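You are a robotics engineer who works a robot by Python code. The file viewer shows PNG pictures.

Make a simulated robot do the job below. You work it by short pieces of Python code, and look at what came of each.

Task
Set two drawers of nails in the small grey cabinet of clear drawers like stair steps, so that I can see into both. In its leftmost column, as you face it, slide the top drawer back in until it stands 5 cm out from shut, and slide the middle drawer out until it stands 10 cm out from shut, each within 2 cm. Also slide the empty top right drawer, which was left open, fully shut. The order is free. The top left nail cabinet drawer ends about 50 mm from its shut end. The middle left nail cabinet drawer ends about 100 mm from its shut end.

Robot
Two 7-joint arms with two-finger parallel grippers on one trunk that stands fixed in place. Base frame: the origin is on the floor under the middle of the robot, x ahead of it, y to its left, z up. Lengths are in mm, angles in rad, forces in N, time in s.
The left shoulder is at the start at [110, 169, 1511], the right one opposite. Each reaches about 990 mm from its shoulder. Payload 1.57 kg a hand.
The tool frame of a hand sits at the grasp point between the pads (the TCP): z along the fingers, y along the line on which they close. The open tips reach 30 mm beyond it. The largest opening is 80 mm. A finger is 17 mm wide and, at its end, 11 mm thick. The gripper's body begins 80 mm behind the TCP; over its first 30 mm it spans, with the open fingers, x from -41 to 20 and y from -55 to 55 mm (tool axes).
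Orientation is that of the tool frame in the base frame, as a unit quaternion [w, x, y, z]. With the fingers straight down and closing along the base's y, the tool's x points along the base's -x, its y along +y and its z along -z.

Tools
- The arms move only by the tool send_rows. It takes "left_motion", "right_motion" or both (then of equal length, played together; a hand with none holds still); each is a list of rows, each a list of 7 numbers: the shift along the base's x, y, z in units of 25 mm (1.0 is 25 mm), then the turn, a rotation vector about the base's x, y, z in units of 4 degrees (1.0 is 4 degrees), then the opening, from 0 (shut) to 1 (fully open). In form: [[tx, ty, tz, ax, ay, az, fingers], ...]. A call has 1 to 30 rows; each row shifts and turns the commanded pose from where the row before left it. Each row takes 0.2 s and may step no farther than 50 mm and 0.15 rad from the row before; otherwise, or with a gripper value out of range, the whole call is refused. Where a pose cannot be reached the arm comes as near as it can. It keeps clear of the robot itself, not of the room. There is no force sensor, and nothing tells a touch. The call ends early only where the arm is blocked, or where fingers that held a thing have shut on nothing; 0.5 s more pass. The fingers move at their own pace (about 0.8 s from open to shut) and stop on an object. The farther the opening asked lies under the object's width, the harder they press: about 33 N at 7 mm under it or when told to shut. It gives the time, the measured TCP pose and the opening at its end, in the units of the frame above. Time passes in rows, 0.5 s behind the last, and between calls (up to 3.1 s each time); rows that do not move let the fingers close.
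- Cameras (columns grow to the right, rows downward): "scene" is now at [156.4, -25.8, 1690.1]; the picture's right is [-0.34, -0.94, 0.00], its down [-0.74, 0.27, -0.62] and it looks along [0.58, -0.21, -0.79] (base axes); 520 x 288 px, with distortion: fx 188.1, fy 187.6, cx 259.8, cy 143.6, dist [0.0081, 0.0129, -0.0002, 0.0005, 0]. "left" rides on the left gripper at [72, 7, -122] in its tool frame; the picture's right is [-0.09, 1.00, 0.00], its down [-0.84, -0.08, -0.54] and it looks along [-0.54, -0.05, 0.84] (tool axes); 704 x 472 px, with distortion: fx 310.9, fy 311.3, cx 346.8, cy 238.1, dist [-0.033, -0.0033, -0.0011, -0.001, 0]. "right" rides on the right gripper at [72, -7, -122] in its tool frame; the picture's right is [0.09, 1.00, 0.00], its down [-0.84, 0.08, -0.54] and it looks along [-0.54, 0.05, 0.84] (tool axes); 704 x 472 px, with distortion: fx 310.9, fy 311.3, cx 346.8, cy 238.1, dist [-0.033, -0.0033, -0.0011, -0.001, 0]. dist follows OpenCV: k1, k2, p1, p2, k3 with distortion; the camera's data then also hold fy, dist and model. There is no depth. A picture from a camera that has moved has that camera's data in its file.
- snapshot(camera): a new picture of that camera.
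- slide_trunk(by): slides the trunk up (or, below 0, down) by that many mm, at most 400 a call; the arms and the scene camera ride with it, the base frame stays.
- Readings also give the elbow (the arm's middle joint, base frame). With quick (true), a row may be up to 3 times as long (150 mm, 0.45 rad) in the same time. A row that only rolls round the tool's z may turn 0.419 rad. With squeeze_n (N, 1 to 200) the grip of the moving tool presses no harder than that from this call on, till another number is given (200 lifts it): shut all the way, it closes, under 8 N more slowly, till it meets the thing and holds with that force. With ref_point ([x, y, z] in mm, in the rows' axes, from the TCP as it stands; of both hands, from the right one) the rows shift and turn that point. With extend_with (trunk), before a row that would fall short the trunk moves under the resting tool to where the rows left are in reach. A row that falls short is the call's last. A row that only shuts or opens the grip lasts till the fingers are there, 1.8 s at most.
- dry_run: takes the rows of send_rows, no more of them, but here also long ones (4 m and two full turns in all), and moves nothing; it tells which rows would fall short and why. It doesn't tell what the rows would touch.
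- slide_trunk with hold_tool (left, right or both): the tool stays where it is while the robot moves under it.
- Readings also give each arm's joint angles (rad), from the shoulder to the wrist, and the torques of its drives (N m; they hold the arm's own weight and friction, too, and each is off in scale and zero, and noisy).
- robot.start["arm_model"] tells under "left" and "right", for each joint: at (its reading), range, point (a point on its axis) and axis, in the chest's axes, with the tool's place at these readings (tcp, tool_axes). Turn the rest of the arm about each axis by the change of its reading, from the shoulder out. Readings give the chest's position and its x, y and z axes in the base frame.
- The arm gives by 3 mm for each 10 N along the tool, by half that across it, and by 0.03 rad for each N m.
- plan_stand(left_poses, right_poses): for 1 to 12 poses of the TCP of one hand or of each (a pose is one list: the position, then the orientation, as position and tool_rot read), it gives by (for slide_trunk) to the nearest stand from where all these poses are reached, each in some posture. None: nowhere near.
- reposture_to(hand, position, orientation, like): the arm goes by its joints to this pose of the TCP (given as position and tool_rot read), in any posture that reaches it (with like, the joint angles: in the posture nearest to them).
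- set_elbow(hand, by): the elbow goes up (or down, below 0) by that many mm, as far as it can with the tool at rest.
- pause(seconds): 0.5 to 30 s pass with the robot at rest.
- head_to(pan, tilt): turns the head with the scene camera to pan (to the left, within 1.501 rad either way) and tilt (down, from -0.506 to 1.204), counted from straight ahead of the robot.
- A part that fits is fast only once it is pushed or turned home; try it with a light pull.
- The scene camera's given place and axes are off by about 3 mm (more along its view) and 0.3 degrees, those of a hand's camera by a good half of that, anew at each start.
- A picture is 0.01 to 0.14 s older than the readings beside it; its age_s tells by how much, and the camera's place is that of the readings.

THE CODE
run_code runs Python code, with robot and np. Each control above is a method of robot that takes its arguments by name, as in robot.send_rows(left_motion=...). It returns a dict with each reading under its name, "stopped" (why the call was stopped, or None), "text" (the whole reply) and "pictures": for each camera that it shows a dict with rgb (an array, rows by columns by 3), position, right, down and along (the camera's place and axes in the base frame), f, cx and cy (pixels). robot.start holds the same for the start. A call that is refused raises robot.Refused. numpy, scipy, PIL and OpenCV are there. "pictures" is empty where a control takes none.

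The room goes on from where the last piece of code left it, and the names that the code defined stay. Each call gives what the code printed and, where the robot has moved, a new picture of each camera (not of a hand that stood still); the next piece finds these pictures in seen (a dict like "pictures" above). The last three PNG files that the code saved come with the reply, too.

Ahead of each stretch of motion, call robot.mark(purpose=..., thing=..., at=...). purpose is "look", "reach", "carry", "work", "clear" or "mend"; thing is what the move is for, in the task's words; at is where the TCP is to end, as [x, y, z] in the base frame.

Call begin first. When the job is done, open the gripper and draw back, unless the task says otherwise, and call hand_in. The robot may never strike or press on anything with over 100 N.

Request:
begin()

```text
The code runs in /workdir/runs/start0.
t: 0.0
left_position: [638.1, 318.5, 1258.9]
left_tool_rot: [0.0, 0.0, 1.0, 0.0]
left_opening: 79.8
left_joint angles: [1.075, 0.651, -0.492, 0.079, 0.363, -0.691, 0.058]
left_joint torques: [1.4, 10.16, 3.81, 3.23, 0.07, 0.08, -0.02]
left_elbow: [438.6, 327.3, 1478.7]
right_position: [644.8, -336.5, 1260.6]
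right_tool_rot: [0.0, -0.002, 1.0, 0.0]
right_opening: 80.1
right_joint angles: [1.016, 0.644, -0.442, 0.073, 0.319, -0.693, -0.009]
right_joint torques: [-0.13, 11.37, 2.69, 3.44, -0.06, -0.11, -0.03]
right_elbow: [449.2, -335.4, 1477.1]
trunk travel left (down, up): [-825.0, 65.0]
chest position: [4.7, 0.6, 1426.5]
chest axes: [[1.0, 0.0004, -0.0032], [-0.0004, 1.0, 0.0], [0.0032, 0.0, 1.0]]
head pan, tilt: [-0.349, 0.901]
at 0 s; pictures: scene, right, left
```

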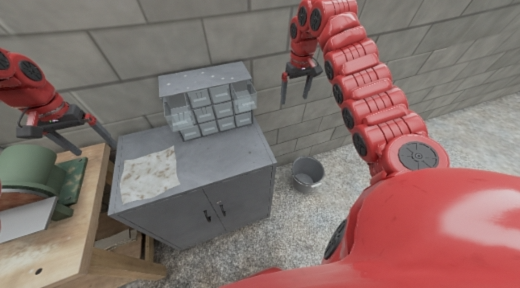

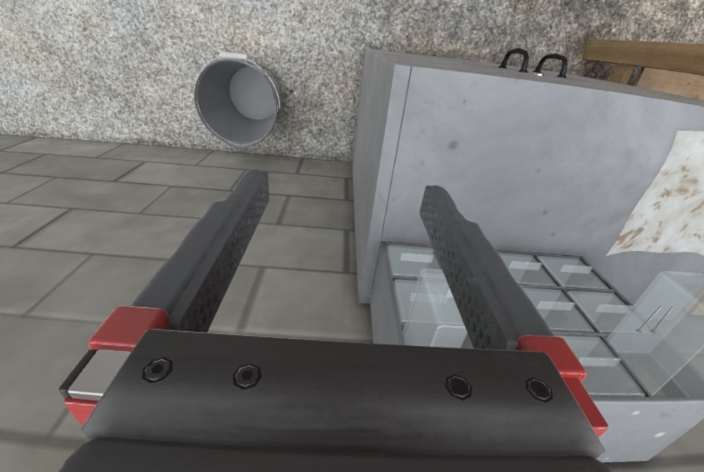

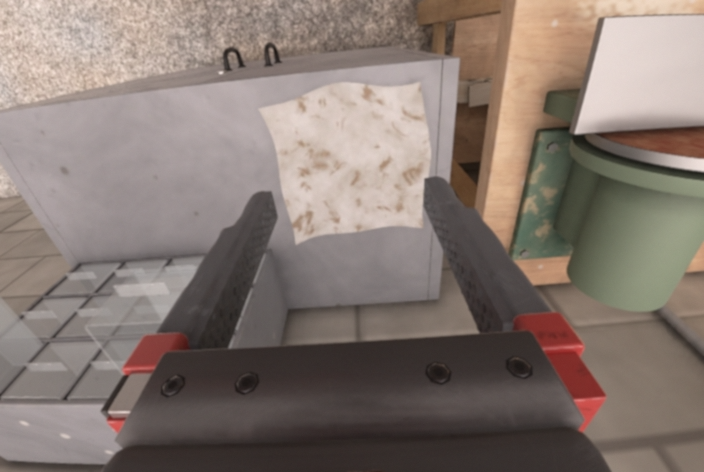

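```python
from PIL import Image
import cv2, json
S=robot.start
print(S.keys())
for k,v in S['pictures'].items():
    print(k,{a:(b if a!='rgb' else b.shape) for a,b in v.items()})
print(S['arm_model'])
def crop(p,box,sc,name):
    im=Image.fromarray(p['rgb']).crop(box)
    im=im.resize((im.width*sc,im.height*sc),Image.BICUBIC); im.save(name)
crop(S['pictures']['scene'],(140,50,280,160),8,'a.png')
crop(S['pictures']['right'],(360,220,704,472),3,'b.png')
crop(S['pictures']['left'],(0,220,344,472),3,'c.png')
```

```text
dict_keys(['stopped', 'text', 't', 'left_position', 'left_tool_rot', 'left_opening', 'left_joint angles', 'left_joint torques', 'left_elbow', 'right_position', 'right_tool_rot', 'right_opening', 'right_joint angles', 'right_joint torques', 'right_elbow', 'trunk travel left (down, up)', 'chest position', 'chest axes', 'head pan, tilt', 'pictures', 'arm_model'])
scene {'position': array([ 156.4,  -25.8, 1690.1]), 'right': array([-0.3414, -0.9399,  0.0011]), 'down': array([-0.7387,  0.2676, -0.6186]), 'along': array([ 0.5812, -0.212 , -0.7857]), 'f': 188.1, 'cx': 259.8, 'cy': 143.6, 'fy': 187.6, 'dist': array([ 0.0081,  0.0129, -0.0002,  0.0005,  0.    ]), 'model': 'radial', 'age_s': 0.039, 'rgb': (288, 520, 3)}
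right {'position': array([ 573.5, -342. , 1383.1]), 'right': array([-0.0942,  0.9955,  0.0017]), 'down': array([0.8375, 0.0783, 0.5407]), 'along': array([ 0.5382,  0.0523, -0.8411]), 'f': 310.9, 'cx': 346.8, 'cy': 238.1, 'fy': 311.3, 'dist': array([-0.033 , -0.0033, -0.0011, -0.001 ,  0.    ]), 'model': 'radial', 'age_s': 0.046, 'rgb': (472, 704, 3)}
left {'position': array([ 566.3,  323.7, 1381.5]), 'right': array([ 9.160e-02,  9.958e-01, -3.000e-04]), 'down': array([ 0.8365, -0.0768,  0.5425]), 'along': array([ 0.5402, -0.05  , -0.8401]), 'f': 310.9, 'cx': 346.8, 'cy': 238.1, 'fy': 311.3, 'dist': array([-0.033 , -0.0033, -0.0011, -0.001 ,  0.    ]), 'model': 'radial', 'age_s': 0.052, 'rgb': (472, 704, 3)}
{'left': {'at': [1.07477, 0.65083, -0.49183, 0.07924, 0.3632, -0.69167, 0.05672], 'range': [[-2.46091, 2.46091], [-0.41888, 0.64577], [-0.62832, 0.62832], [-0.29671, 0.64577], [-2.86234, 2.86234], [-0.68068, 0.68068], [-3.00197, 3.00197]], 'point': [[105.1, 169.4, 85.9], [148.6, 248.9, -60.1], [220.3, 324.4, -19.5], [437.7, 328.2, 53.5], [487.9, 325.4, 81.6], [628.9, 317.4, 53.7], [629.3, 317.3, -6.3]], 'axis': [[-0.0032, 0.0, 1.0], [2.6385, -1.4277, 0.0085], [-0.3606, -0.6552, 1.8549], [0.4816, -3.7726, -1.2391], [-0.8714, 0.0491, -0.4881], [-0.1694, -2.9952, 0.0011], [-0.0058, 0.0007, 1.0]], 'slides': [False, False, False, False, False, False, False], 'tcp': [630.2, 317.2, -161.3], 'tool_axes': [[-1.0, -0.0003, -0.0058], [-0.0003, 1.0, -0.0007], [0.0058, -0.0007, -1.0]]}, 'right': {'at': [1.01613, 0.64455, -0.44104, 0.07348, 0.31974, -0.69202, -0.00855], 'range': [[-2.46091, 2.46091], [-0.41888, 0.64577], [-0.62832, 0.62832], [-0.29671, 0.64577], [-2.86234, 2.86234], [-0.68068, 0.68068], [-3.00197, 3.00197]], 'point': [[105.1, -169.3, 85.9], [153.0, -245.8, -61.0],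 [227.7, -320.0, -21.8], [443.9, -334.8, 53.9], [494.1, -335.2, 82.1], [635.3, -336.3, 54.3], [635.7, -336.2, -5.7]], 'axis': [[0.0032, 0.0, -1.0], [-2.5503, -1.5798, -0.0081], [0.3797, -0.6033, -1.8686], [-0.644, -3.7933, 1.0938], [0.872, -0.0069, 0.4894], [-0.0228, -2.9999, -0.002], [0.006, 0.0006, -1.0]], 'slides': [False, False, False, False, False, False, False], 'tcp': [636.6, -336.1, -160.7], 'tool_axes': [[-1.0, -0.0009, -0.006], [-0.0009, 1.0, 0.0006], [0.006, 0.0006, -1.0]]}}
at 0 s; pictures: a.png, b.png, c.png
```

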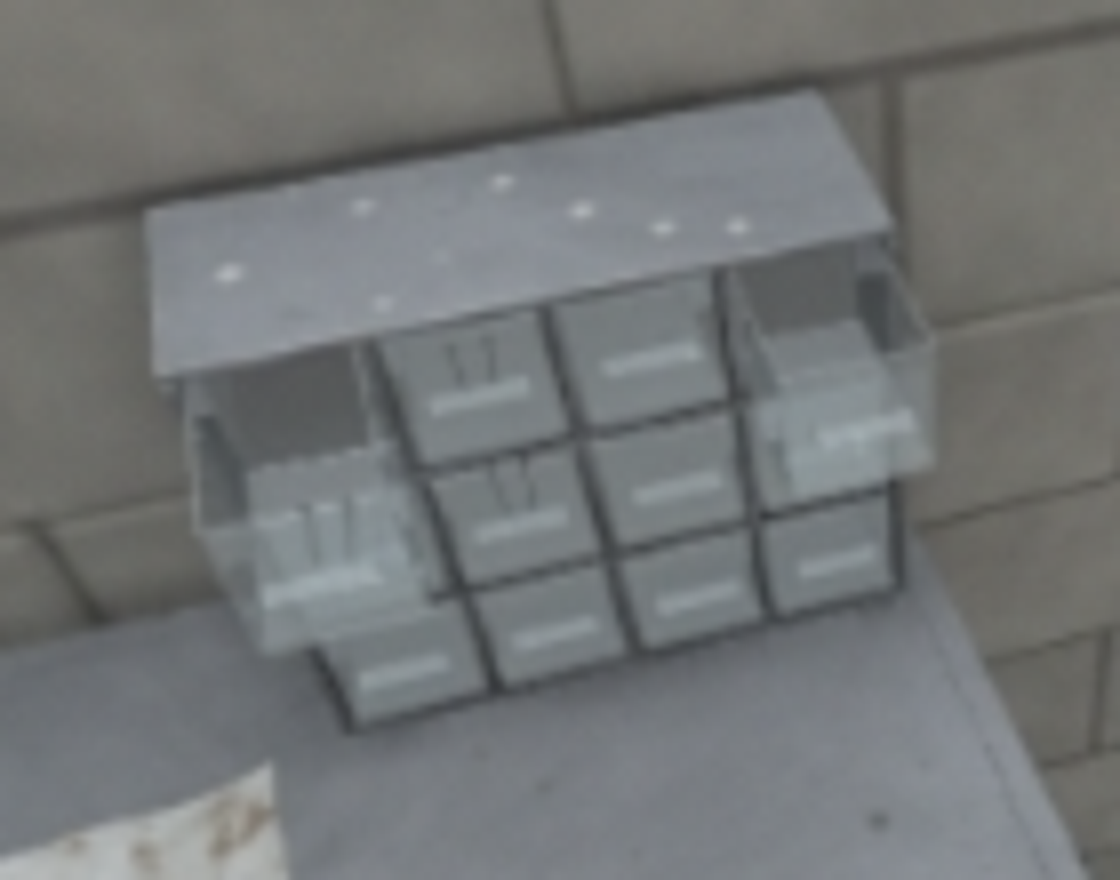

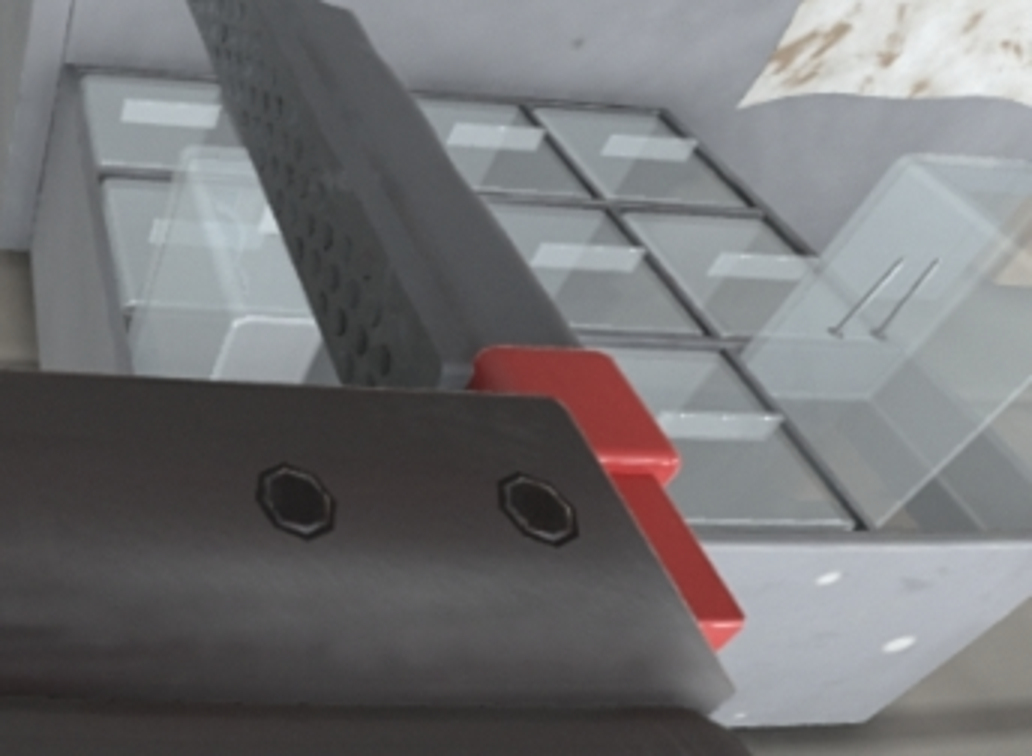

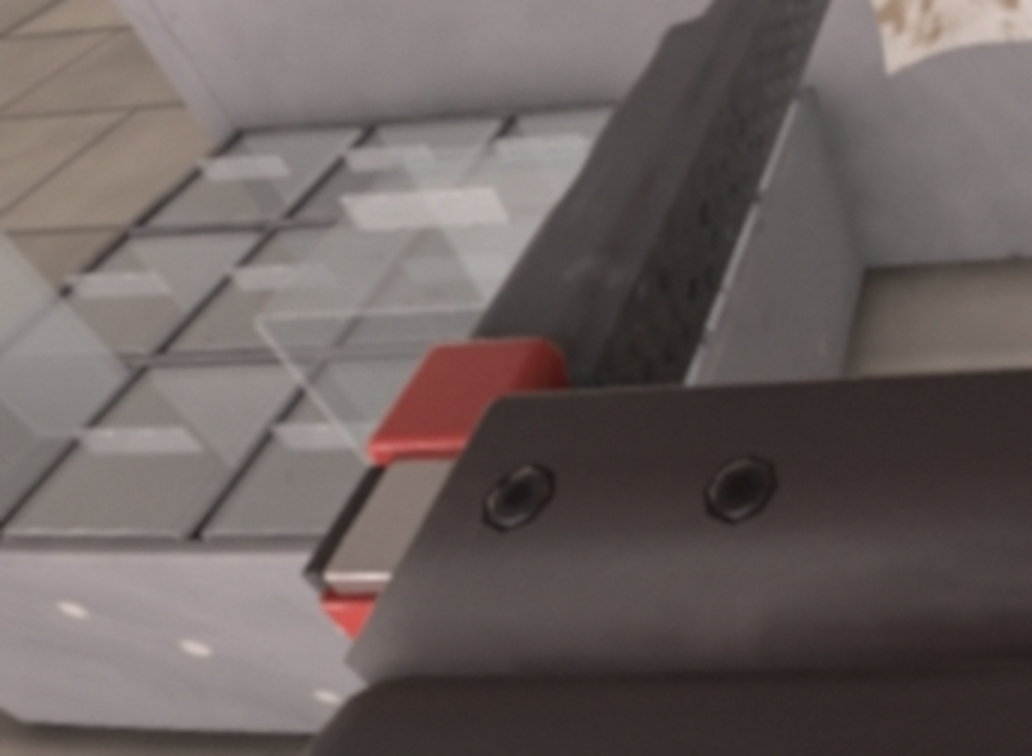

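```python
def Kof(p): return np.array([[p['f'],0,p['cx']],[0,p['fy'],p['cy']],[0,0,1.]])
def Rof(p): return np.array([p['right'],p['down'],p['along']])
def ray(p,uv):
    n=cv2.undistortPoints(np.array([[uv]],float),Kof(p),np.array(p['dist'],float))[0,0]
    d=Rof(p).T@np.array([n[0],n[1],1.]); return np.array(p['position'],float),d/np.linalg.norm(d)
def proj(p,P):
    P=np.atleast_2d(np.array(P,float)); c=(P-p['position'])@Rof(p).T
    return cv2.projectPoints(c,np.zeros(3),np.zeros(3),Kof(p),np.array(p['dist'],float))[0][:,0]
def tri(obs):
    A=np.zeros((3,3));b=np.zeros(3)
    for p,uv in obs:
        o,d=ray(p,uv);M=np.eye(3)-np.outer(d,d);A+=M;b+=M@o
    X=np.linalg.solve(A,b)
    return X.round(1),[ (proj(p,X)[0]-uv).round(1).tolist() for p,uv in obs]
def uc(xy,org,sc): return np.array([(xy[0]+.5)/sc-.5+org[0],(xy[1]+.5)/sc-.5+org[1]])
P0=S['pictures']
s=lambda x,y:(P0['scene'],uc((x,y),(140,50),8))
r=lambda x,y:(P0['right'],uc((x,y),(360,220),3))
l=lambda x,y:(P0['left'],uc((x,y),(0,220),3))
print('bot right',tri([s(903,592),r(72,68),l(237,130)]))
print('bot left',tri([s(352,730),r(668,110),l(805,92)]))
print('bot 1|2',tri([s(498,690),r(527,106)]))
print('bot 2|3',tri([s(637,653),l(512,118)]))
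print('bot 3|4',tri([s(772,620),l(372,126)]))
print('mid 1|2 low',tri([s(465,595),r(607,204)]))
print('mid 1|2 up',tri([s(422,474),r(715,343)]))
print('top 1|2',tri([s(372,338),r(868,530)]))
print('top 2|3',tri([s(543,305),l(195,538)]))
print('spot',tri([s(229,272),r(899,644)]))
print('spot',tri([s(382,302),r(828,578)]))
print('spot',tri([s(662,228),l(72,610)]))
print('spot',tri([s(581,210),l(195,648)]))
print('spot',tri([s(501,181),l(328,697)]))
print('back left top',tri([s(148,210),r(864,722)]))
print('TL handle',tri([s(265,595),l(497,188)]),tri([s(380,572),l(342,197)]))
print('BL handle',tri([s(358,678),r(697,140)]),tri([s(447,660),r(617,136)]))
```

```text
bot right (array([ 886.2, -244.5,  903.7]), [[-0.3, 0.9], [-0.9, 1.3], [-1.4, 1.0]])
bot left (array([881.6, 143.8, 911.3]), [[-0.8, 1.2], [-1.3, 2.8], [-2.3, -0.1]])
bot 1|2 (array([875.6,  40.3, 923.4]), [[0.3, 0.5], [0.5, 1.5]])
bot 2|3 (array([896. , -53.1, 901.9]), [[0.0, 0.7], [-0.5, 1.9]])
bot 3|4 (array([ 894.5, -150.6,  901.6]), [[0.0, 0.7], [-0.5, 1.9]])
mid 1|2 low (array([ 876.6,   39.3, 1012.7]), [[0.3, 0.5], [0.5, 1.7]])
mid 1|2 up (array([ 880.5,   39. , 1106.4]), [[0.3, 0.8], [0.7, 2.9]])
top 1|2 (array([ 880.2,   39.2, 1199.7]), [[0.3, 1.0], [0.8, 3.9]])
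top 2|3 (array([ 897.3,  -51.2, 1187.2]), [[0.3, 1.0], [-0.7, 3.8]])
spot (array([ 955.7,  104.2, 1206.7]), [[0.2, 0.9], [0.5, 3.1]])
spot (array([ 901.1,   29.9, 1206.5]), [[0.2, 0.9], [0.6, 3.3]])
spot (array([ 933.1, -127.6, 1197.8]), [[0.2, 0.7], [-0.5, 2.8]])
spot (array([ 965.2,  -87.9, 1198.1]), [[0.3, 0.8], [-0.5, 3.2]])
spot (array([1012.4,  -49.8, 1197.5]), [[0.3, 0.8], [-0.3, 2.9]])
back left top (array([1033.6,  143.3, 1206.4]), [[0.2, 0.8], [0.3, 2.5]])
TL handle (array([ 759.6,  120.2, 1148.6]), [[0.2, 1.6], [-1.6, 6.2]]) (array([ 757.9,   64.9, 1148.9]), [[0.2, 1.3], [-1.4, 5.2]])
BL handle (array([862.8, 115.4, 972.9]), [[0.8, 1.3], [1.4, 4.1]]) (array([860.2,  61.4, 974.9]), [[0.5, 0.9], [0.9, 2.9]])
at 0 s; pictures: none, as the robot has not moved
```

```python
from scipy.spatial.transform import Rotation as Ro
def q2R(q): return Ro.from_quat([q[1],q[2],q[3],q[0]])
def R2q(R): q=R.as_quat(); return [q[3],q[0],q[1],q[2]]
Rdown=q2R([0,0,1,0])
def ori(pitch=0,roll=0,yaw=0):
    return Ro.from_euler('z',yaw,degrees=True)*Ro.from_euler('y',-(90-pitch),degrees=True)*Rdown*Ro.from_euler('z',roll,degrees=True)
ptsL=[[680,92,1150],[785,92,1150],[740,92,1057],[850,92,1057],[690,92,1057]]
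ptsR=[[700,-195,1150],[836,-195,1150]]
for hand in ['left','right']:
  for pitch in [0,15]:
    for roll in [0,90,-90,180]:
      out=[]
      for pts in (ptsL,ptsR,ptsL+ptsR):
        try:
            x=robot.plan_stand(**{hand+'_poses':[list(map(float,p))+R2q(ori(pitch,roll)) for p in pts]})
            out.append(x['text'][:90].replace('\n',' '))
        except robot.Refused as e: out.append(str(e))
      print(hand,pitch,roll,out)
def cropc(p,box,sc,name,lo=1,hi=99):
    a=p['rgb'][box[1]:box[3],box[0]:box[2]].astype(float)
    l_,h_=np.percentile(a,[lo,hi]); a=np.clip((a-l_)/(h_-l_)*255,0,255).astype(np.uint8)
    im=Image.fromarray(a); im=im.resize((im.width*sc,im.height*sc),Image.BICUBIC); im.save(name); return im
cropc(P0['right'],(490,240,704,410),6,'a.png',15,99.5)
cropc(P0['right'],(370,230,490,355),8,'b.png',15,99.5)
cropc(P0['left'],(0,245,215,415),6,'c.png',15,99.9)
```

```text
left 0 0 ['by: -200.0', 'by: -300.0', 'by: -300.0']
left 0 90 ['by: -200.0', 'by: -300.0', 'by: -300.0']
left 0 -90 ['by: -200.0', 'by: -300.0', 'by: -300.0']
left 0 180 ['by: -200.0', 'by: -300.0', 'by: -300.0']
left 15 0 ['by: -100.0', 'by: -200.0', 'by: -200.0']
left 15 90 ['by: -100.0', 'by: -200.0', 'by: -200.0']
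left 15 -90 ['by: -100.0', 'by: -200.0', 'by: -200.0']
left 15 180 ['by: -100.0', 'by: -200.0', 'by: -200.0']
right 0 0 ['by: -300.0', 'by: -100.0', 'by: -300.0']
right 0 90 ['by: -300.0', 'by: -100.0', 'by: -300.0']
right 0 -90 ['by: -300.0', 'by: -100.0', 'by: -300.0']
right 0 180 ['by: -300.0', 'by: -100.0', 'by: -300.0']
right 15 0 ['by: -200.0', 'by: 0.0', 'by: -200.0']
right 15 90 ['by: -200.0', 'by: 0.0', 'by: -200.0']
right 15 -90 ['by: -200.0', 'by: 0.0', 'by: -200.0']
right 15 180 ['by: -200.0', 'by: 0.0', 'by: -200.0']
at 0 s; pictures: scene, a.png, b.png, c.png
```

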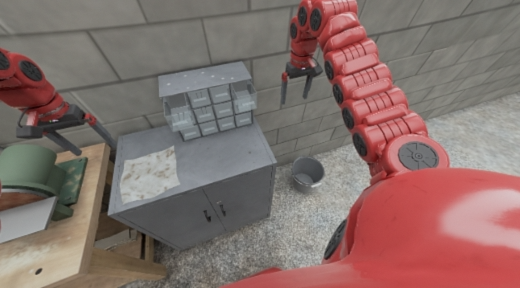

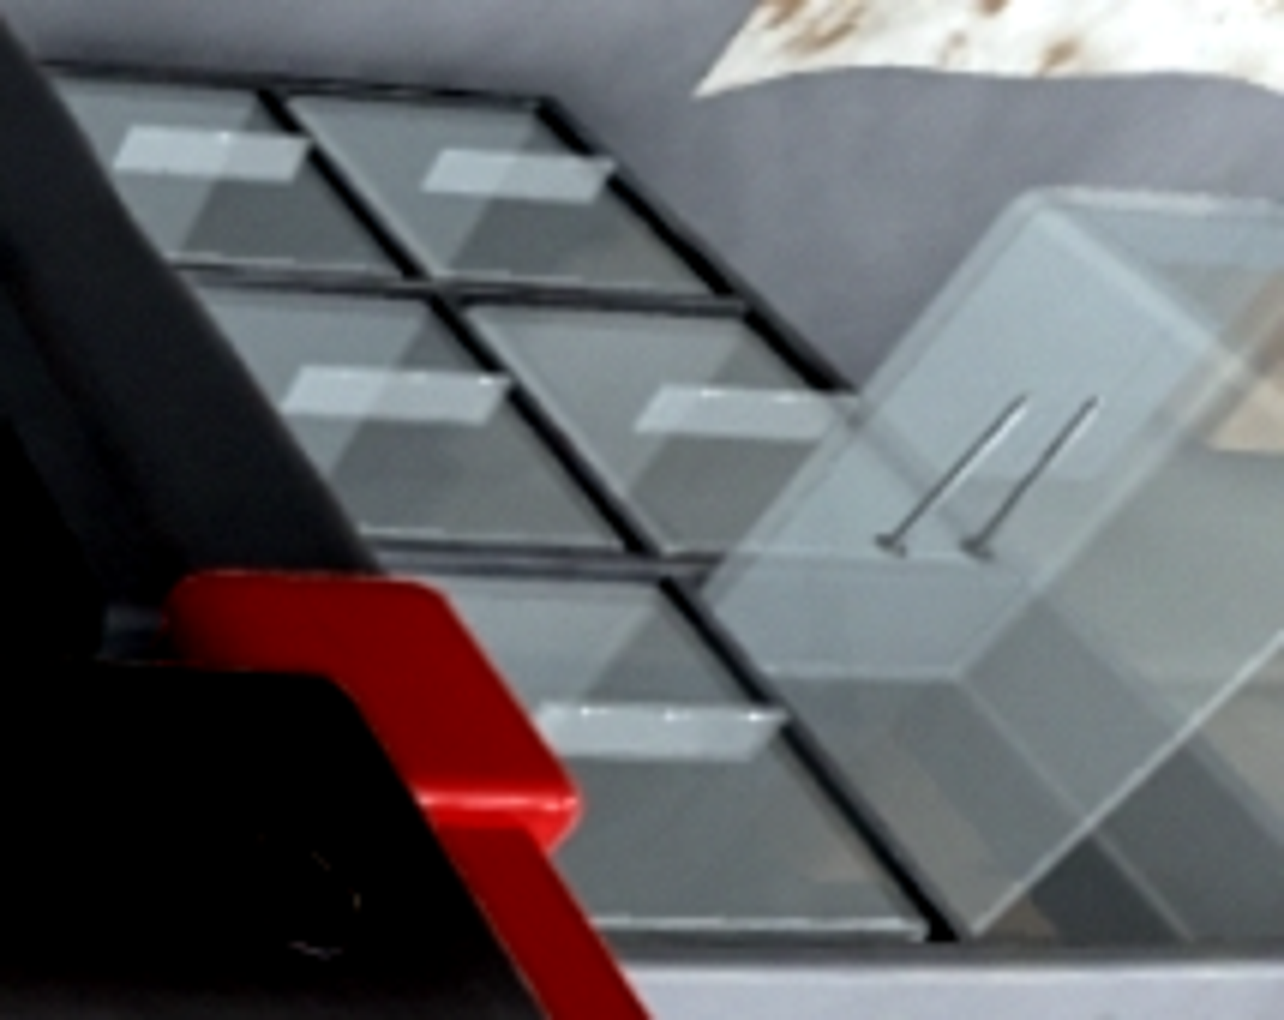

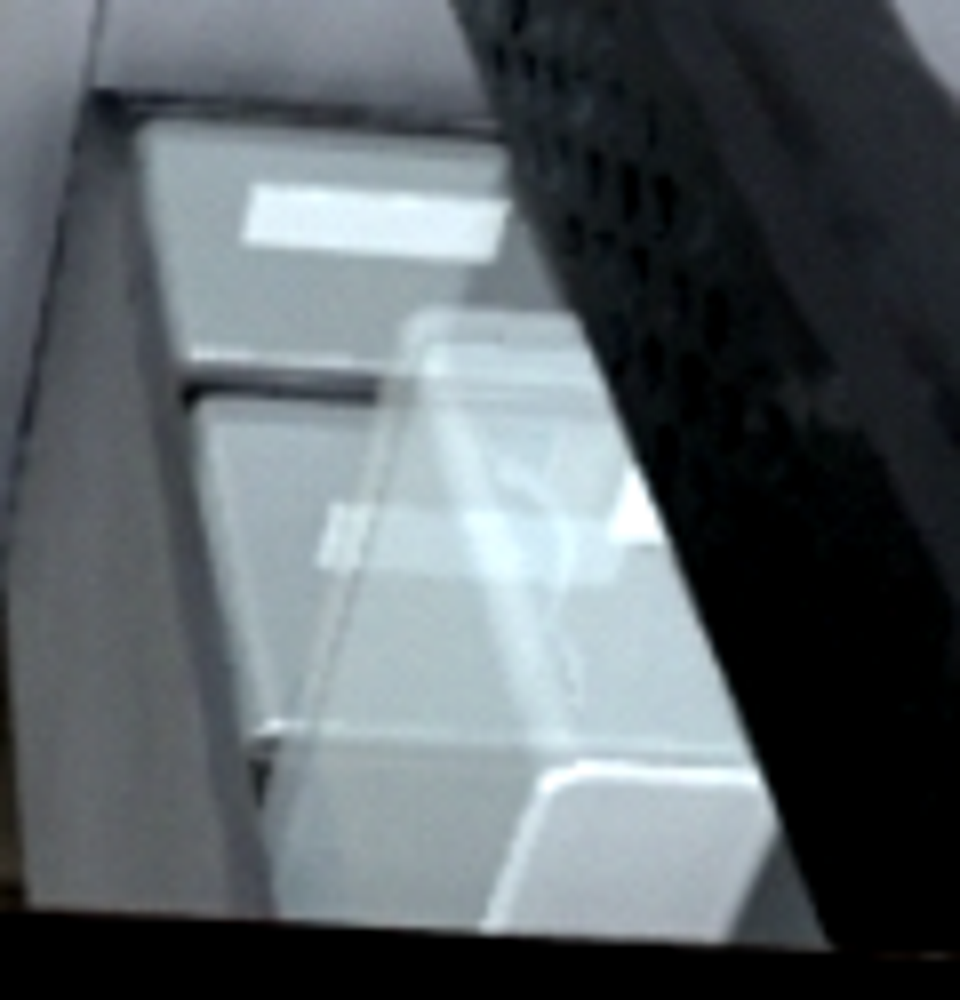

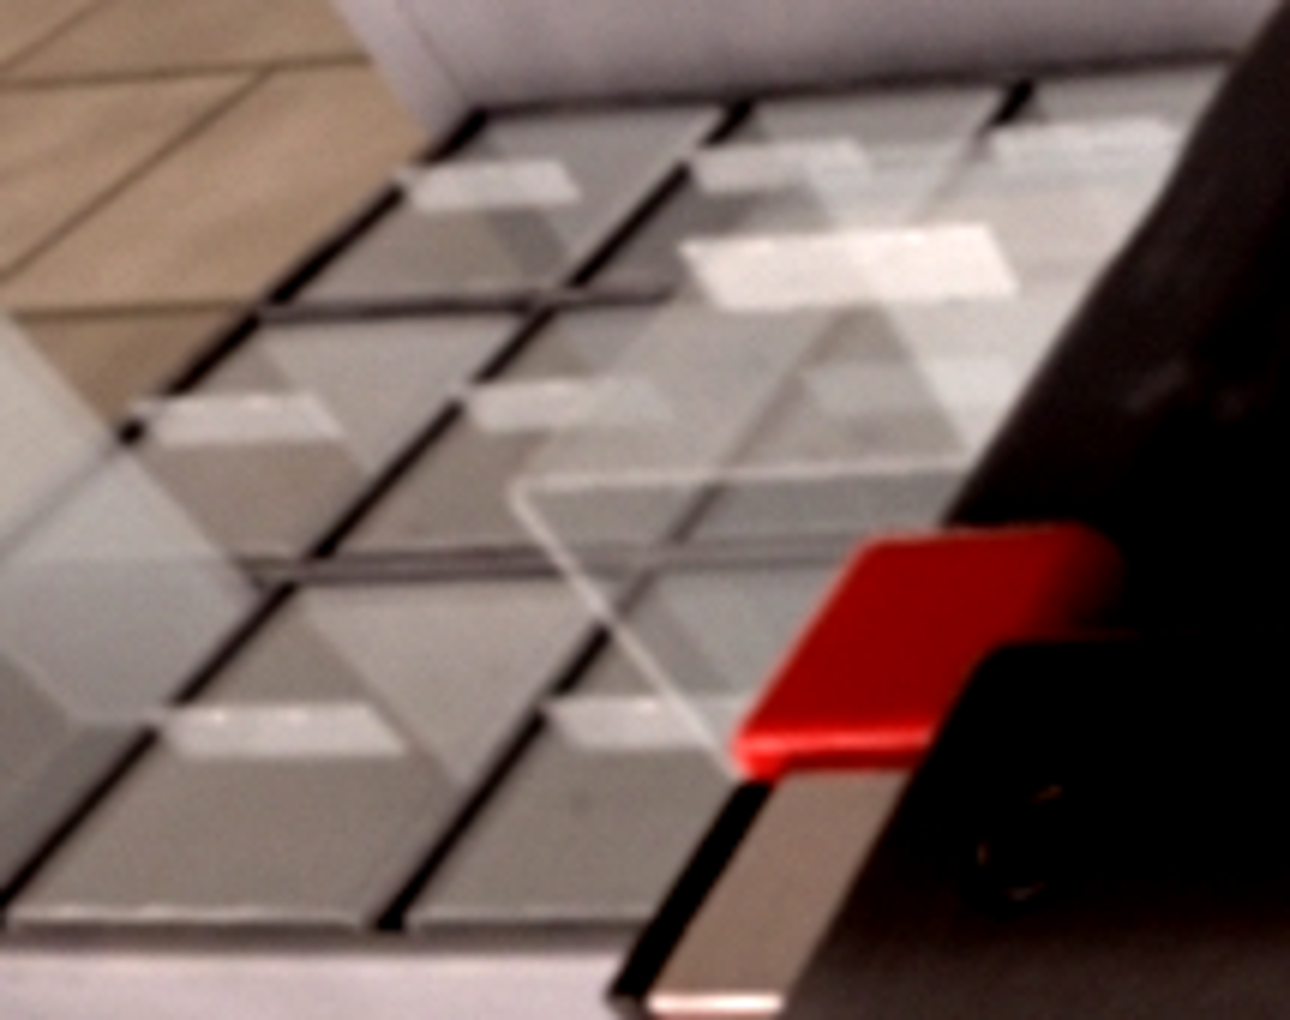

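```python
from scipy.optimize import least_squares
names=['x0','y0','z0','yaw','py','pz','hw','hd','hz','oTL','oTR','oML']
init=[885,-51,908,0,96,96,54,18,50,110,90,0]
def W(m,loc):
    c,s_=np.cos(m['yaw']),np.sin(m['yaw'])
    return np.array([m['x0']+c*loc[0]-s_*loc[1],m['y0']+s_*loc[0]+c*loc[1],m['z0']+loc[2]])
def feat(m,f):
    if f[0]=='g': return W(m,[0,(2-f[1])*m['py'],f[2]*m['pz']])
    _,c,r_,k=f[:4]
    o={(0,2):m['oTL'],(3,2):m['oTR'],(0,1):m['oML']}.get((c,r_),0)
    if len(f)>4: o=m[f[4]]
    dx={'F':-m['hd'],'B':0,'C':-m['hd']/2}[k[0]]; dy={'L':.5,'R':-.5,'C':0}[k[1]]*m['hw']
    return W(m,[dx-o,(1.5-c)*m['py']+dy,r_*m['pz']+m['hz']])
OBS=[]
def add(cam,p,org,sc,d,w=1):
    for f,xy in d.items(): OBS.append((cam,p,f,uc(xy,org,sc),w))
def H(c,r_,**k): return {('h',c,r_,a):b for a,b in k.items()}
def G(d): return {('g',)+a:b for a,b in d.items()}
add('right',P0['right'],(490,240),6,{**G({(1,0):(268,88),(1,1):(428,290),(1,2):(655,568),(1,3):(955,950),(0,0):(540,102),(0,1):(742,306)}),
 **H(0,0,FL=(615,160),FR=(448,150),BR=(422,190),BL=(590,201)),**H(1,0,FL=(312,140),FR=(133,127),BR=(112,168),BL=(290,181)),
 **H(0,1,FL=(860,397),FR=(665,387),BR=(634,430),BL=(820,440)),**H(1,1,FL=(513,378),FR=(308,367),BR=(282,413),BL=(484,424)),**H(1,2,FL=(788,713),FR=(545,704),BL=(748,759))})
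add('right',P0['right'],(370,230),8,{**H(3,0,FL=(512,201),FR=(252,185),BR=(243,244),BL=(492,262)),**H(3,1,FR=(330,503),BR=(317,568)),**H(3,2,BR=(610,543))})
add('left',P0['left'],(0,245),6,{**G({(4,0):(480,115),(3,0):(742,102),(2,0):(1025,84),(4,1):(265,310),(3,1):(555,298),(3,2):(305,570),(2,3):(380,935),(2,2):(660,558)}),
 **H(3,0,FL=(558,160),FR=(398,172),BR=(420,210),BL=(582,199)),**H(3,1,FL=(312,394),FR=(132,402),BR=(165,445),BL=(343,437)),**H(2,2,FL=(368,707),FR=(152,712),BR=(190,757),BL=(408,752)),
 **H(2,0,FL=(857,139),FR=(682,153)),**H(0,2,FL=(990,225),FR=(680,245),BR=(725,311),BL=(1019,292))})
add('scene',P0['scene'],(140,50),8,{**G({(0,0):(352,728),(1,0):(498,690),(2,0):(637,653),(3,0):(772,620),(4,0):(900,590),(1,1):(465,595),(2,1):(610,557),(3,1):(757,520),(1,2):(422,474),(2,2):(580,437),(3,2):(737,402),(1,3):(372,338),(2,3):(543,305),(3,3):(718,268)}),
 **H(0,0,CC=(403,671)),**H(1,0,CC=(554,634)),**H(2,0,CC=(698,598)),**H(3,0,CC=(838,563)),**H(1,1,CC=(522,525)),**H(2,1,CC=(677,488)),**H(1,2,CC=(481,396)),**H(2,2,CC=(652,360)),**H(0,2,CC=(322,584)),**H(3,2,CC=(866,429))})
def corr(p,d):
    # d: rot (deg) and shift (mm) in the camera's own axes
    q=dict(p); R=Rof(p); R2=Ro.from_rotvec(np.radians(d[:3])).as_matrix()@R
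    q['right'],q['down'],q['along']=R2; q['position']=np.array(p['position'])+R.T@d[3:]; return q
cams=['scene','left','right']; sig={'scene':[.3]*3+[3,3,5],'left':[.2]*3+[2,2,3],'right':[.2]*3+[2,2,3]}
def fit(verbose=True):
    global M,C
    n=len(names)
    def res(x):
        m=dict(zip(names,x)); out=[]
        for cam,p,f,uv,w in OBS:
            i=n+6*cams.index(cam); out+=list(w*(proj(corr(p,x[i:i+6]),feat(m,f))[0]-uv)/0.6)
        for i,cam in enumerate(cams): out+=list(x[n+6*i:n+6*i+6]/sig[cam])
        return np.array(out)
    z=least_squares(res,np.r_[init,np.zeros(18)],x_scale='jac')
    sd=np.sqrt(np.diag(np.linalg.pinv(z.jac.T@z.jac)))
    M=dict(zip(names,z.x)); C={c:z.x[n+6*i:n+6*i+6] for i,c in enumerate(cams)}
    print({a:(round(float(b),3),round(float(c),3)) for a,b,c in zip(names,z.x,sd)}); print({c:v.round(2).tolist() for c,v in C.items()})
    e=z.fun[:2*len(OBS)].reshape(-1,2)*.6; print('rms',np.sqrt((e**2).mean()))
    for o,ee in zip(OBS,e):
        if np.abs(ee).max()>1.5: print(o[0],o[2],ee.round(1))
    for nm,f in [('TL',('h',0,2,'FC')),('ML',('h',0,1,'FC')),('TR',('h',3,2,'FC'))]: print(nm,feat(M,f).round(1))
fit()
```

```text
{'x0': (888.066, 2.461), 'y0': (-50.913, 1.658), 'z0': (904.919, 3.341), 'yaw': (-0.006, 0.003), 'py': (96.597, 0.422), 'pz': (96.31, 0.517), 'hw': (55.081, 0.371), 'hd': (16.5, 0.291), 'hz': (54.675, 0.443), 'oTL': (122.803, 1.148), 'oTR': (99.83, 1.108), 'oML': (1.381, 0.58)}
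{'scene': [0.2, 0.04, -0.01, -0.5, 1.59, -1.39], 'left': [0.15, 0.1, 0.14, -0.62, -0.27, -4.53], 'right': [0.48, 0.17, -0.17, -0.14, 0.94, 4.78]}
rms 0.6173179655585819
right ('g', 1, 3) [ 2.4 -0.6]
right ('h', 1, 2, 'BL') [-1.6  0.3]
left ('g', 2, 3) [-2.6 -0.1]
TL [ 749.7   94.9 1152.2]
ML [ 871.1   94.1 1055.9]
TR [ 770.8 -195.1 1152.2]
at 0 s; pictures: none, as the robot has not moved
```

```python
def cur(rd,h): return np.array(rd[h+'_position'],float),q2R(rd[h+'_tool_rot'])
def ease(n):
    t=np.linspace(0,1,n+1); return 0.35*t+0.65*(3*t**2-2*t**3)
def rows_from(Ps,Rs,gs):
    return [list((Ps[i+1]-Ps[i])/25)+list(np.degrees((Rs[i+1]*Rs[i].inv()).as_rotvec())/4)+[float(np.clip(gs[i+1],0,1))] for i in range(len(Ps)-1)]
def line(p0,R0,p1,R1,g0,g1,n):
    e=ease(n); p0=np.array(p0,float);p1=np.array(p1,float); rv=(R1*R0.inv()).as_rotvec()
    return rows_from([p0+(p1-p0)*t for t in e],[Ro.from_rotvec(rv*t)*R0 for t in e],[g0+(g1-g0)*t for t in e])
for ro in (90,-90): print(ro,ori(0,ro).as_matrix().T.round(2).tolist())
pl,Rl=cur(S,'left');pr,Rr=cur(S,'right')
for dz in (107,150,200,250,300):
    for h,p,R,tgt,ro in (('left',pl,Rl,[680,95,1152+dz],90),('right',pr,Rr,[700,-195,1152+dz],-90)):
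        rows=line(p,R,tgt,ori(0,ro),1,.35,18)
        if h=='left':
            for d in ([128,0,0],[-40,0,0],[0,0,-96],[88,0,0],[-100,0,0],[-70,0,0]): rows.append(list(np.array(d)/25)+[0,0,0,.35])
        else:
            for d in ([160,0,0],[-160,0,0]): rows.append(list(np.array(d)/25)+[0,0,0,.35])
        try: x=robot.dry_run(**{h+'_motion':rows}); print(dz,h,x['text'])
        except robot.Refused as e: print(dz,h,'refused',e)
crop(P0['scene'],(0,110,140,288),6,'a.png')
```

```text
90 [[0.0, 1.0, -0.0], [0.0, 0.0, 1.0], [1.0, 0.0, -0.0]]
-90 [[0.0, -1.0, -0.0], [-0.0, 0.0, -1.0], [1.0, 0.0, -0.0]]
107 left left hand would fall short: row 4, 5, 6, 7, 8, 9, 10, 11, 12, 13, 14, 15, 16, 17, 18, 19, 20, 21, 22, 23, 24 (row 4: joint 3, 6 at its end (1 is at the shoulder); short by 12.0 mm and 0.122 rad; another posture of the arm reaches the last pose; with extend_with the robot looks for a place from which the rows are in reach)
107 right right hand would fall short: row 4, 5, 6, 7, 8, 9, 10, 11, 12, 13, 14, 15, 16, 17, 18, 19, 20 (row 4: joint 3, 6 at its end (1 is at the shoulder); short by 5.0 mm and 0.052 rad; another posture of the arm reaches the last pose; with extend_with the robot looks for a place from which the rows are in reach)
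150 left left hand would fall short: row 4, 5, 6, 7, 8, 9, 10, 11, 12, 13, 14, 15, 16, 17, 18, 19, 20, 21, 22, 23, 24 (row 4: joint 2, 3, 6 at its end (1 is at the shoulder); short by 12.0 mm and 0.122 rad; another posture of the arm reaches the last pose; with extend_with the robot looks for a place from which the rows are in reach)
150 right right hand would fall short: row 4, 5, 6, 7, 8, 9, 10, 11, 12, 13, 14, 15, 16, 17, 18, 19, 20 (row 4: joint 3, 6 at its end (1 is at the shoulder); short by 4.0 mm and 0.052 rad; another posture of the arm reaches the last pose; with extend_with the robot looks for a place from which the rows are in reach)
200 left left hand would fall short: row 4, 5, 6, 7, 8, 9, 10, 11, 12, 13, 14, 15, 16, 17, 18, 19, 20, 21, 22, 23, 24 (row 4: joint 2, 3, 6 at its end (1 is at the shoulder); short by 13.0 mm and 0.105 rad; another posture of the arm reaches the last pose; with extend_with the robot looks for a place from which the rows are in reach)
200 right right hand would fall short: row 4, 5, 6, 7, 8, 9, 10, 11, 12, 13, 14, 15, 16, 17, 18, 19, 20 (row 4: joint 3, 6 at its end (1 is at the shoulder); short by 3.0 mm and 0.035 rad; another posture of the arm reaches the last pose; with extend_with the robot looks for a place from which the rows are in reach)
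250 left left hand would fall short: row 4, 5, 6, 7, 8, 9, 10, 11, 12, 13, 14, 15, 16, 17, 18, 19, 20, 21, 22, 23, 24 (row 4: joint 2, 3, 6 at its end (1 is at the shoulder); short by 12.0 mm and 0.105 rad; another posture of the arm reaches the last pose; with extend_with the robot looks for a place from which the rows are in reach)
250 right right hand would fall short: row 5, 6, 7, 8, 9, 10, 11, 12, 13, 14, 15, 16, 17, 18, 19, 20 (row 5: joint 2, 3, 6 at its end (1 is at the shoulder); short by 14.0 mm and 0.14 rad; another posture of the arm reaches the last pose; with extend_with the robot looks for a place from which the rows are in reach)
300 left left hand would fall short: row 4, 5, 6, 7, 8, 9, 10, 11, 12, 13, 14, 15, 16, 17, 18, 19, 20, 21, 22, 23, 24 (row 4: joint 2, 3, 6 at its end (1 is at the shoulder); short by 14.0 mm and 0.087 rad; another posture of the arm reaches the last pose; with extend_with the robot looks for a place from which the rows are in reach)
300 right right hand would fall short: row 5, 6, 7, 8, 9, 10, 11, 12, 13, 14, 15, 16, 17, 18, 19, 20 (row 5: joint 2, 3, 6 at its end (1 is at the shoulder); short by 14.0 mm and 0.122 rad; another posture of the arm reaches the last pose; with extend_with the robot looks for a place from which the rows are in reach)
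at 0 s; pictures: scene, a.png
```

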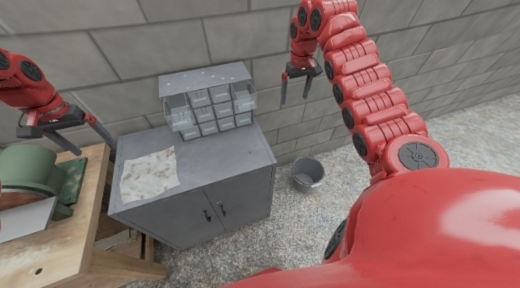

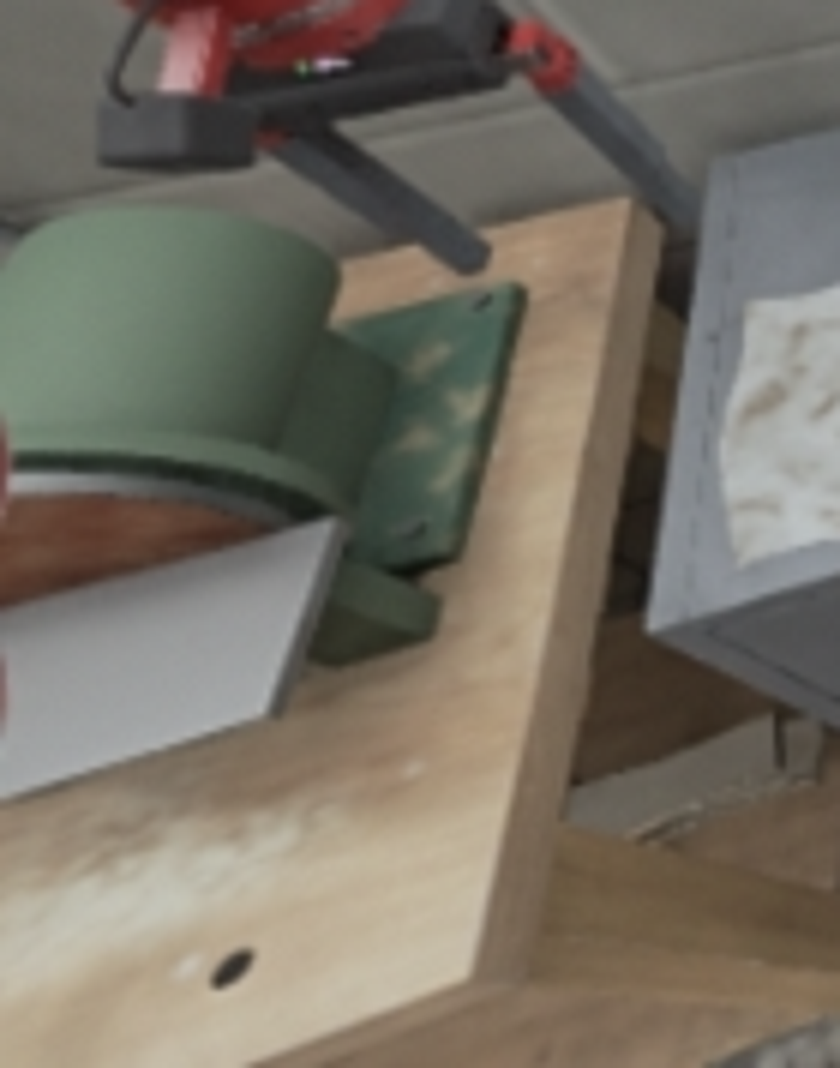

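```python
def build(h):
    m=S['arm_model'][h]; at=np.array(m['at']); pts=np.array(m['point']); ax=np.array(m['axis'])
    d=np.array(m['tool_axes'][2]); chain=[]
    for j in range(6,-1,-1):
        n=int(round(np.linalg.norm(ax[j]))); a=ax[j]/np.linalg.norm(ax[j]); p=pts[j].copy()
        if n==1: chain.append((j,p,a)); continue
        for k in range(n):
            chain.append((j,p.copy(),a)); d=Ro.from_rotvec(-a*at[j]).apply(d); p=p-57.6*d
    return dict(at=at,chain=chain[::-1],tcp=np.array(m['tcp']),R=np.array(m['tool_axes']).T,rng=np.array(m['range']),d=d)
ARM={h:build(h) for h in ('left','right')}
for h in ARM: print(h,ARM[h]['d'].round(3),[(j,p.round(0).tolist()) for j,p,a in ARM[h]['chain']])
CH=np.array(S['chest position']); CR=np.array(S['chest axes']).T
def rod(a,t):
    K=np.array([[0,-a[2],a[1]],[a[2],0,-a[0]],[-a[1],a[0],0]]); return np.eye(3)+np.sin(t)*K+(1-np.cos(t))*K@K
def fk(h,q,dz=0,allp=False):
    A=ARM[h]; R=np.eye(3); t=np.zeros(3); ps=[]
    for j,p,a in A['chain']:
        ps.append(R@p+t); Rj=rod(a,q[j]-A['at'][j]); t=t+R@(p-Rj@p); R=R@Rj
    P=CR@(R@A['tcp']+t)+CH+[0,0,dz]
    if allp: return np.array([CR@p+CH+[0,0,dz] for p in ps]+[P])
    return P,Ro.from_matrix(CR@R@A['R'])
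def ik(h,P,R,q0,dz=0,wm=3.0):
    rng=ARM[h]['rng']; mid=rng.mean(1); half=(rng[:,1]-rng[:,0])/2
    def f(q):
        p,r_=fk(h,q,dz); return np.r_[p-P,300*(r_*R.inv()).as_rotvec(),wm*((q-mid)/half)**4]
    z=least_squares(f,np.clip(q0,rng[:,0]+1e-3,rng[:,1]-1e-3),bounds=(rng[:,0],rng[:,1]),max_nfev=80)
    return z.x,np.linalg.norm(z.fun[:6])
rs=np.random.RandomState(0)
for h,ro,pts in (('left',90,[[680,95,1152],[855,95,1056],[690,95,1056]]),('right',-90,[[700,-195,1152],[858,-195,1152]])):
  print(h,fk(h,ARM[h]['at'])[0])
  for dz in (-100,-200,-300):
    for P in pts:
        sols=[]
        for k in range(8):
            q0=ARM[h]['at'] if k==0 else rs.uniform(*ARM[h]['rng'].T)
            q,e=ik(h,np.array(P),ori(0,ro),q0,dz)
            if (e<2 or k==0) and not any(np.abs(q-s_).max()<.1 for s_ in sols):
                sols.append(q); print(h,dz,P,k,q.round(2),round(e,1),fk(h,q,dz,True)[9].round())
```

```text
left [ 0.003  0.    -1.   ] [(0, [105.0, 169.0, 86.0]), (1, [105.0, 169.0, 1.0]), (1, [122.0, 200.0, -45.0]), (1, [149.0, 249.0, -60.0]), (2, [174.0, 296.0, -39.0]), (2, [220.0, 324.0, -20.0]), (3, [276.0, 328.0, -7.0]), (3, [332.0, 329.0, 9.0]), (3, [385.0, 330.0, 29.0]), (3, [438.0, 328.0, 54.0]), (4, [488.0, 325.0, 82.0]), (5, [535.0, 323.0, 108.0]), (5, [592.0, 320.0, 98.0]), (5, [629.0, 317.0, 54.0]), (6, [629.0, 317.0, -6.0])]
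right [ 0.003  0.    -1.   ] [(0, [105.0, -169.0, 86.0]), (1, [105.0, -169.0, 1.0]), (1, [124.0, -199.0, -45.0]), (1, [153.0, -246.0, -61.0]), (2, [181.0, -292.0, -40.0]), (2, [228.0, -320.0, -22.0]), (3, [283.0, -326.0, -9.0]), (3, [338.0, -330.0, 8.0]), (3, [392.0, -333.0, 29.0]), (3, [444.0, -335.0, 54.0]), (4, [494.0, -335.0, 82.0]), (5, [542.0, -336.0, 109.0]), (5, [598.0, -336.0, 98.0]), (5, [635.0, -336.0, 54.0]), (6, [636.0, -336.0, -6.0])]
left [ 634.25696  318.05208 1263.18336]
left -100 [680, 95, 1152] 0 [-0.21  0.07 -0.18  0.57 -0.36 -0.29 -1.7 ] 0.0 [ 290.   77. 1019.]
left -100 [855, 95, 1056] 0 [ 0.13  0.23 -0.21  0.24 -1.07 -0.05 -0.82] 0.0 [ 414.  113. 1036.]
left -100 [855, 95, 1056] 1 [-0.18  0.24  0.02  0.26 -0.78 -0.08 -0.77] 0.0 [ 416.  122. 1030.]
left -100 [855, 95, 1056] 3 [-2.33 -0.29  0.57 -0.01 -2.74  0.15 -2.56] 0.1 [ 427.  157. 1097.]
left -100 [855, 95, 1056] 4 [ 0.69  0.24 -0.51  0.09  0.44  0.09 -2.7 ] 0.2 [ 418.  136. 1075.]
left -100 [690, 95, 1056] 0 [ 0.22 -0.02 -0.62  0.46 -2.86  0.15  0.06] 0.8 [ 263.   19. 1050.]
left -100 [690, 95, 1056] 2 [-0.28  0.03  0.06  0.5   2.67  0.2   2.08] 0.1 [274. 143. 969.]
left -100 [690, 95, 1056] 4 [-0.42  0.02  0.27  0.5  -0.47 -0.25 -0.64] 0.0 [287. 190. 985.]
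left -100 [690, 95, 1056] 6 [-0.2   0.04 -0.06  0.5  -0.42 -0.18 -1.33] 0.0 [268. 116. 970.]
left -200 [680, 95, 1152] 0 [-0.26  0.15 -0.25  0.61 -0.48 -0.4  -1.89] 0.1 [332.  43. 992.]
left -200 [680, 95, 1152] 2 [-0.26  0.15 -0.13  0.61 -0.38 -0.43 -1.71] 0.1 [342.  72. 979.]
left -200 [855, 95, 1056] 0 [ 0.11  0.25 -0.24  0.31 -0.5  -0.15 -1.47] 0.0 [428. 103. 980.]
left -200 [855, 95, 1056] 2 [ 0.42  0.24 -0.46  0.26  2.34  0.11  1.68] 0.1 [ 421.  101. 1000.]
left -200 [690, 95, 1056] 0 [-0.2   0.08 -0.18  0.56 -0.35 -0.29 -1.71] 0.0 [300.  76. 923.]
left -200 [690, 95, 1056] 5 [-0.15  0.08 -0.35  0.56  2.77  0.26  1.14] 0.1 [291.  43. 943.]
left -300 [680, 95, 1152] 0 [-0.26  0.27 -0.37  0.61 -0.73 -0.47 -2.08] 0.1 [360.   6. 992.]
left -300 [680, 95, 1152] 1 [-0.24  0.27 -0.44  0.6   2.33  0.44  0.98] 0.1 [ 349.   -4. 1004.]
left -300 [680, 95, 1152] 3 [-0.23  0.27  0.49  0.62 -2.66  0.54  2.3 ] 0.1 [ 393.  223. 1009.]
left -300 [680, 95, 1152] 7 [-0.23  0.26  0.35  0.62  0.28 -0.56 -1.04] 0.1 [403. 193. 985.]
left -300 [855, 95, 1056] 0 [ 0.06  0.3  -0.22  0.35 -0.42 -0.25 -1.53] 0.0 [452. 100. 937.]
left -300 [855, 95, 1056] 1 [ 0.34  0.3  -0.45  0.3   2.46  0.21  1.59] 0.0 [441.  97. 954.]
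left -300 [855, 95, 1056] 4 [ 2.27 -0.29 -0.59 -0.25  0.31  0.19  1.95] 0.1 [437. 130. 968.]
left -300 [855, 95, 1056] 5 [-0.81  0.29  0.56  0.26 -2.86  0.2   1.96] 0.2 [439. 133. 965.]
left -300 [855, 95, 1056] 7 [-0.15  0.31 -0.01  0.36 -0.23 -0.27 -1.43] 0.0 [457. 113. 931.]
left -300 [690, 95, 1056] 0 [-0.23  0.16 -0.27  0.6  -0.49 -0.39 -1.91] 0.1 [339.  40. 898.]
left -300 [690, 95, 1056] 5 [-0.21  0.17 -0.43  0.6   2.55  0.36  1.01] 0.1 [324.  12. 924.]
right [ 640.9202  -335.24536 1263.76288]
right -100 [700, -195, 1152] 0 [-0.01  0.08  0.32  0.56  0.17 -0.29 -1.06] 0.0 [ 308. -260. 1036.]
right -100 [858, -195, 1152] 0 [ 0.35  0.25 -0.26  0.31 -0.03 -0.16 -1.92] 0.0 [ 432. -168. 1078.]
right -100 [858, -195, 1152] 1 [-0.22  0.25  0.25  0.31  0.27 -0.15 -1.45] 0.0 [ 430. -204. 1077.]
right -200 [700, -195, 1152] 0 [ 0.06  0.16  0.33  0.6   0.37 -0.4  -1.09] 0.1 [ 351. -273. 1003.]
right -200 [700, -195, 1152] 1 [ 0.05  0.16  0.44  0.6  -2.7   0.38  2.2 ] 0.1 [ 344. -292. 1020.]
right -200 [858, -195, 1152] 0 [ 0.23  0.3  -0.18  0.36 -0.07 -0.26 -1.74] 0.0 [ 458. -175. 1031.]
right -200 [858, -195, 1152] 1 [ 0.61  0.29 -0.5   0.29  2.77  0.21  1.28] 0.1 [ 444. -166. 1055.]
right -200 [858, -195, 1152] 2 [ 2.45 -0.29 -0.61 -0.24  0.74  0.17  1.6 ] 0.2 [ 434. -197. 1068.]
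right -200 [858, -195, 1152] 4 [-0.18  0.3   0.24  0.35  0.28 -0.25 -1.49] 0.0 [ 455. -205. 1034.]
right -200 [858, -195, 1152] 5 [-0.47  0.29  0.48  0.3  -2.61  0.21  1.71] 0.1 [ 443. -209. 1053.]
right -200 [858, -195, 1152] 7 [-2.33 -0.29  0.62 -0.24  2.61 -0.17 -1.79] 0.2 [ 435. -177. 1069.]
right -300 [700, -195, 1152] 0 [ 0.09  0.27 -0.34  0.6  -0.39 -0.52 -2.06] 0.1 [ 404. -106.  984.]
right -300 [700, -195, 1152] 1 [ 0.11  0.27 -0.49  0.6   2.58  0.49  0.9 ] 0.1 [ 390.  -79. 1006.]
right -300 [700, -195, 1152] 5 [ 0.06  0.27  0.4   0.59  0.6  -0.48 -1.03] 0.1 [ 385. -289.  993.]
right -300 [858, -195, 1152] 0 [ 0.21  0.37 -0.16  0.36 -0.09 -0.33 -1.66] 0.0 [ 482. -182. 1004.]
right -300 [858, -195, 1152] 2 [-0.47  0.38  0.47  0.3  -2.6   0.28  1.58] 0.1 [ 465. -196. 1021.]
right -300 [858, -195, 1152] 4 [-2.38 -0.39  0.58 -0.25 -0.51  0.25  1.56] 0.1 [ 455. -194. 1033.]
right -300 [858, -195, 1152] 5 [-2.35 -0.39  0.59 -0.24  2.62 -0.25 -1.56] 0.1 [ 454. -196. 1034.]
at 0 s; pictures: none, as the robot has not moved
```

```python
for yaw in (0,-15):
  for P in [[680,95,1152],[700,95,1152],[810,95,1152],[760,95,1056],[855,95,1056],[720,95,1056],[700,95,1056],[680,95,1056],[700,150,1056]]:
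    x=robot.plan_stand(left_poses=[list(map(float,P))+R2q(ori(0,90,yaw))]); print(yaw,P,x['text'])
def onz(p,uv,z):
    o,d=ray(p,uv); return (o+d*(z-o[2])/d[2]).round()
s2=lambda x,y:(P0['scene'],uc((x,y),(0,110),6))
print('cupboard FL',tri([s2(648,630),(P0['left'],np.array([459,58.]))]))
print('cupboard FR',onz(P0['right'],(396,64),903))
print('sander table',tri([s2(338,517),(P0['left'],np.array([575,134.]))]),tri([s2(270,715),(P0['left'],np.array([605,17.]))]))
print('bench back',tri([s2(632,197),(P0['left'],np.array([478,290.]))]))
print('bench front',onz(*s2(472,978),900))
for h,ro,P in (('left',90,[690,95,1152]),('right',-90,[705,-195,1152])):
  for dz in (-100,-150):
    q,e=ik(h,np.array(P),ori(0,ro),ARM[h]['at'],dz)
    print(h,dz,q.round(2))
    for t in np.linspace(0,1,7):
        p,R=fk(h,ARM[h]['at']*(1-t)+q*t,dz); print('  ',p.round(),R.as_matrix()[:,2].round(2))
```

```text
0 [680, 95, 1152] by: 0.0
0 [700, 95, 1152] by: 0.0
0 [810, 95, 1152] by: 0.0
0 [760, 95, 1056] by: -100.0
0 [855, 95, 1056] by: -200.0
0 [720, 95, 1056] by: 0.0
0 [700, 95, 1056] by: 0.0
0 [680, 95, 1056] by: 0.0
0 [700, 150, 1056] by: 0.0
-15 [680, 95, 1152] by: 0.0
-15 [700, 95, 1152] by: 0.0
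-15 [810, 95, 1152] by: 0.0
-15 [760, 95, 1056] by: -100.0
-15 [855, 95, 1056] by: -200.0
-15 [720, 95, 1056] by: 0.0
-15 [700, 95, 1056] by: 0.0
-15 [680, 95, 1056] by: 0.0
-15 [700, 150, 1056] by: 0.0
cupboard FL (array([601.5, 469.9, 904.6]), [[-0.7, 0.5], [-1.8, 1.2]])
cupboard FR [ 594. -272.  903.]
sander table (array([ 682.8,  582.4, 1012.8]), [[-0.9, 0.2], [-2.1, 0.5]]) (array([ 565.7,  585.2, 1007.9]), [[-0.9, 0.2], [-2.2, 0.6]])
bench back (array([1129.2,  601.5,  802.6]), [[-0.3, 0.9], [-0.9, 1.9]])
bench front [426. 532. 900.]
left -100 [-0.19  0.08 -0.18  0.56 -0.35 -0.29 -1.7 ]
   [ 634.  318. 1163.] [ 0. -0. -1.]
   [ 739.  227. 1180.] [ 0.37 -0.17 -0.91]
   [ 803.  159. 1196.] [ 0.63 -0.3  -0.72]
   [ 829.  122. 1190.] [ 0.8  -0.3  -0.51]
   [ 817.  106. 1166.] [ 0.91 -0.21 -0.35]
   [ 768.  101. 1145.] [ 0.98 -0.08 -0.19]
   [ 690.   95. 1152.] [1. 0. 0.]
left -150 [-0.21  0.11 -0.22  0.59 -0.4  -0.34 -1.8 ]
   [ 634.  318. 1113.] [ 0. -0. -1.]
   [ 735.  222. 1138.] [ 0.36 -0.15 -0.92]
   [ 795.  147. 1166.] [ 0.63 -0.29 -0.73]
   [ 819.  103. 1177.] [ 0.8  -0.32 -0.51]
   [ 808.   86. 1167.] [ 0.91 -0.25 -0.32]
   [ 764.   87. 1151.] [ 0.98 -0.12 -0.17]
   [ 690.   95. 1152.] [1. 0. 0.]
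right -100 [-0.02  0.08  0.32  0.55  0.17 -0.28 -1.06]
   [ 641. -335. 1164.] [ 0.  0. -1.]
   [ 740. -325. 1175.] [ 0.38  0.16 -0.91]
   [ 795. -354. 1162.] [ 0.65  0.13 -0.75]
   [ 806. -391. 1130.] [ 0.8  -0.03 -0.6 ]
   [ 785. -400. 1113.] [ 0.88 -0.21 -0.44]
   [ 754. -342. 1130.] [ 0.95 -0.24 -0.21]
   [ 705. -195. 1152.] [1. 0. 0.]
right -150 [ 0.02  0.12  0.33  0.58  0.27 -0.34 -1.09]
   [ 641. -335. 1114.] [ 0.  0. -1.]
   [ 736. -326. 1137.] [ 0.39  0.15 -0.91]
   [ 789. -356. 1139.] [ 0.66  0.14 -0.74]
   [ 799. -393. 1123.] [ 0.81 -0.01 -0.58]
   [ 781. -399. 1117.] [ 0.89 -0.17 -0.41]
   [ 752. -340. 1134.] [ 0.96 -0.21 -0.2 ]
   [ 705. -195. 1152.] [1. 0. 0.]
at 0 s; pictures: scene
```

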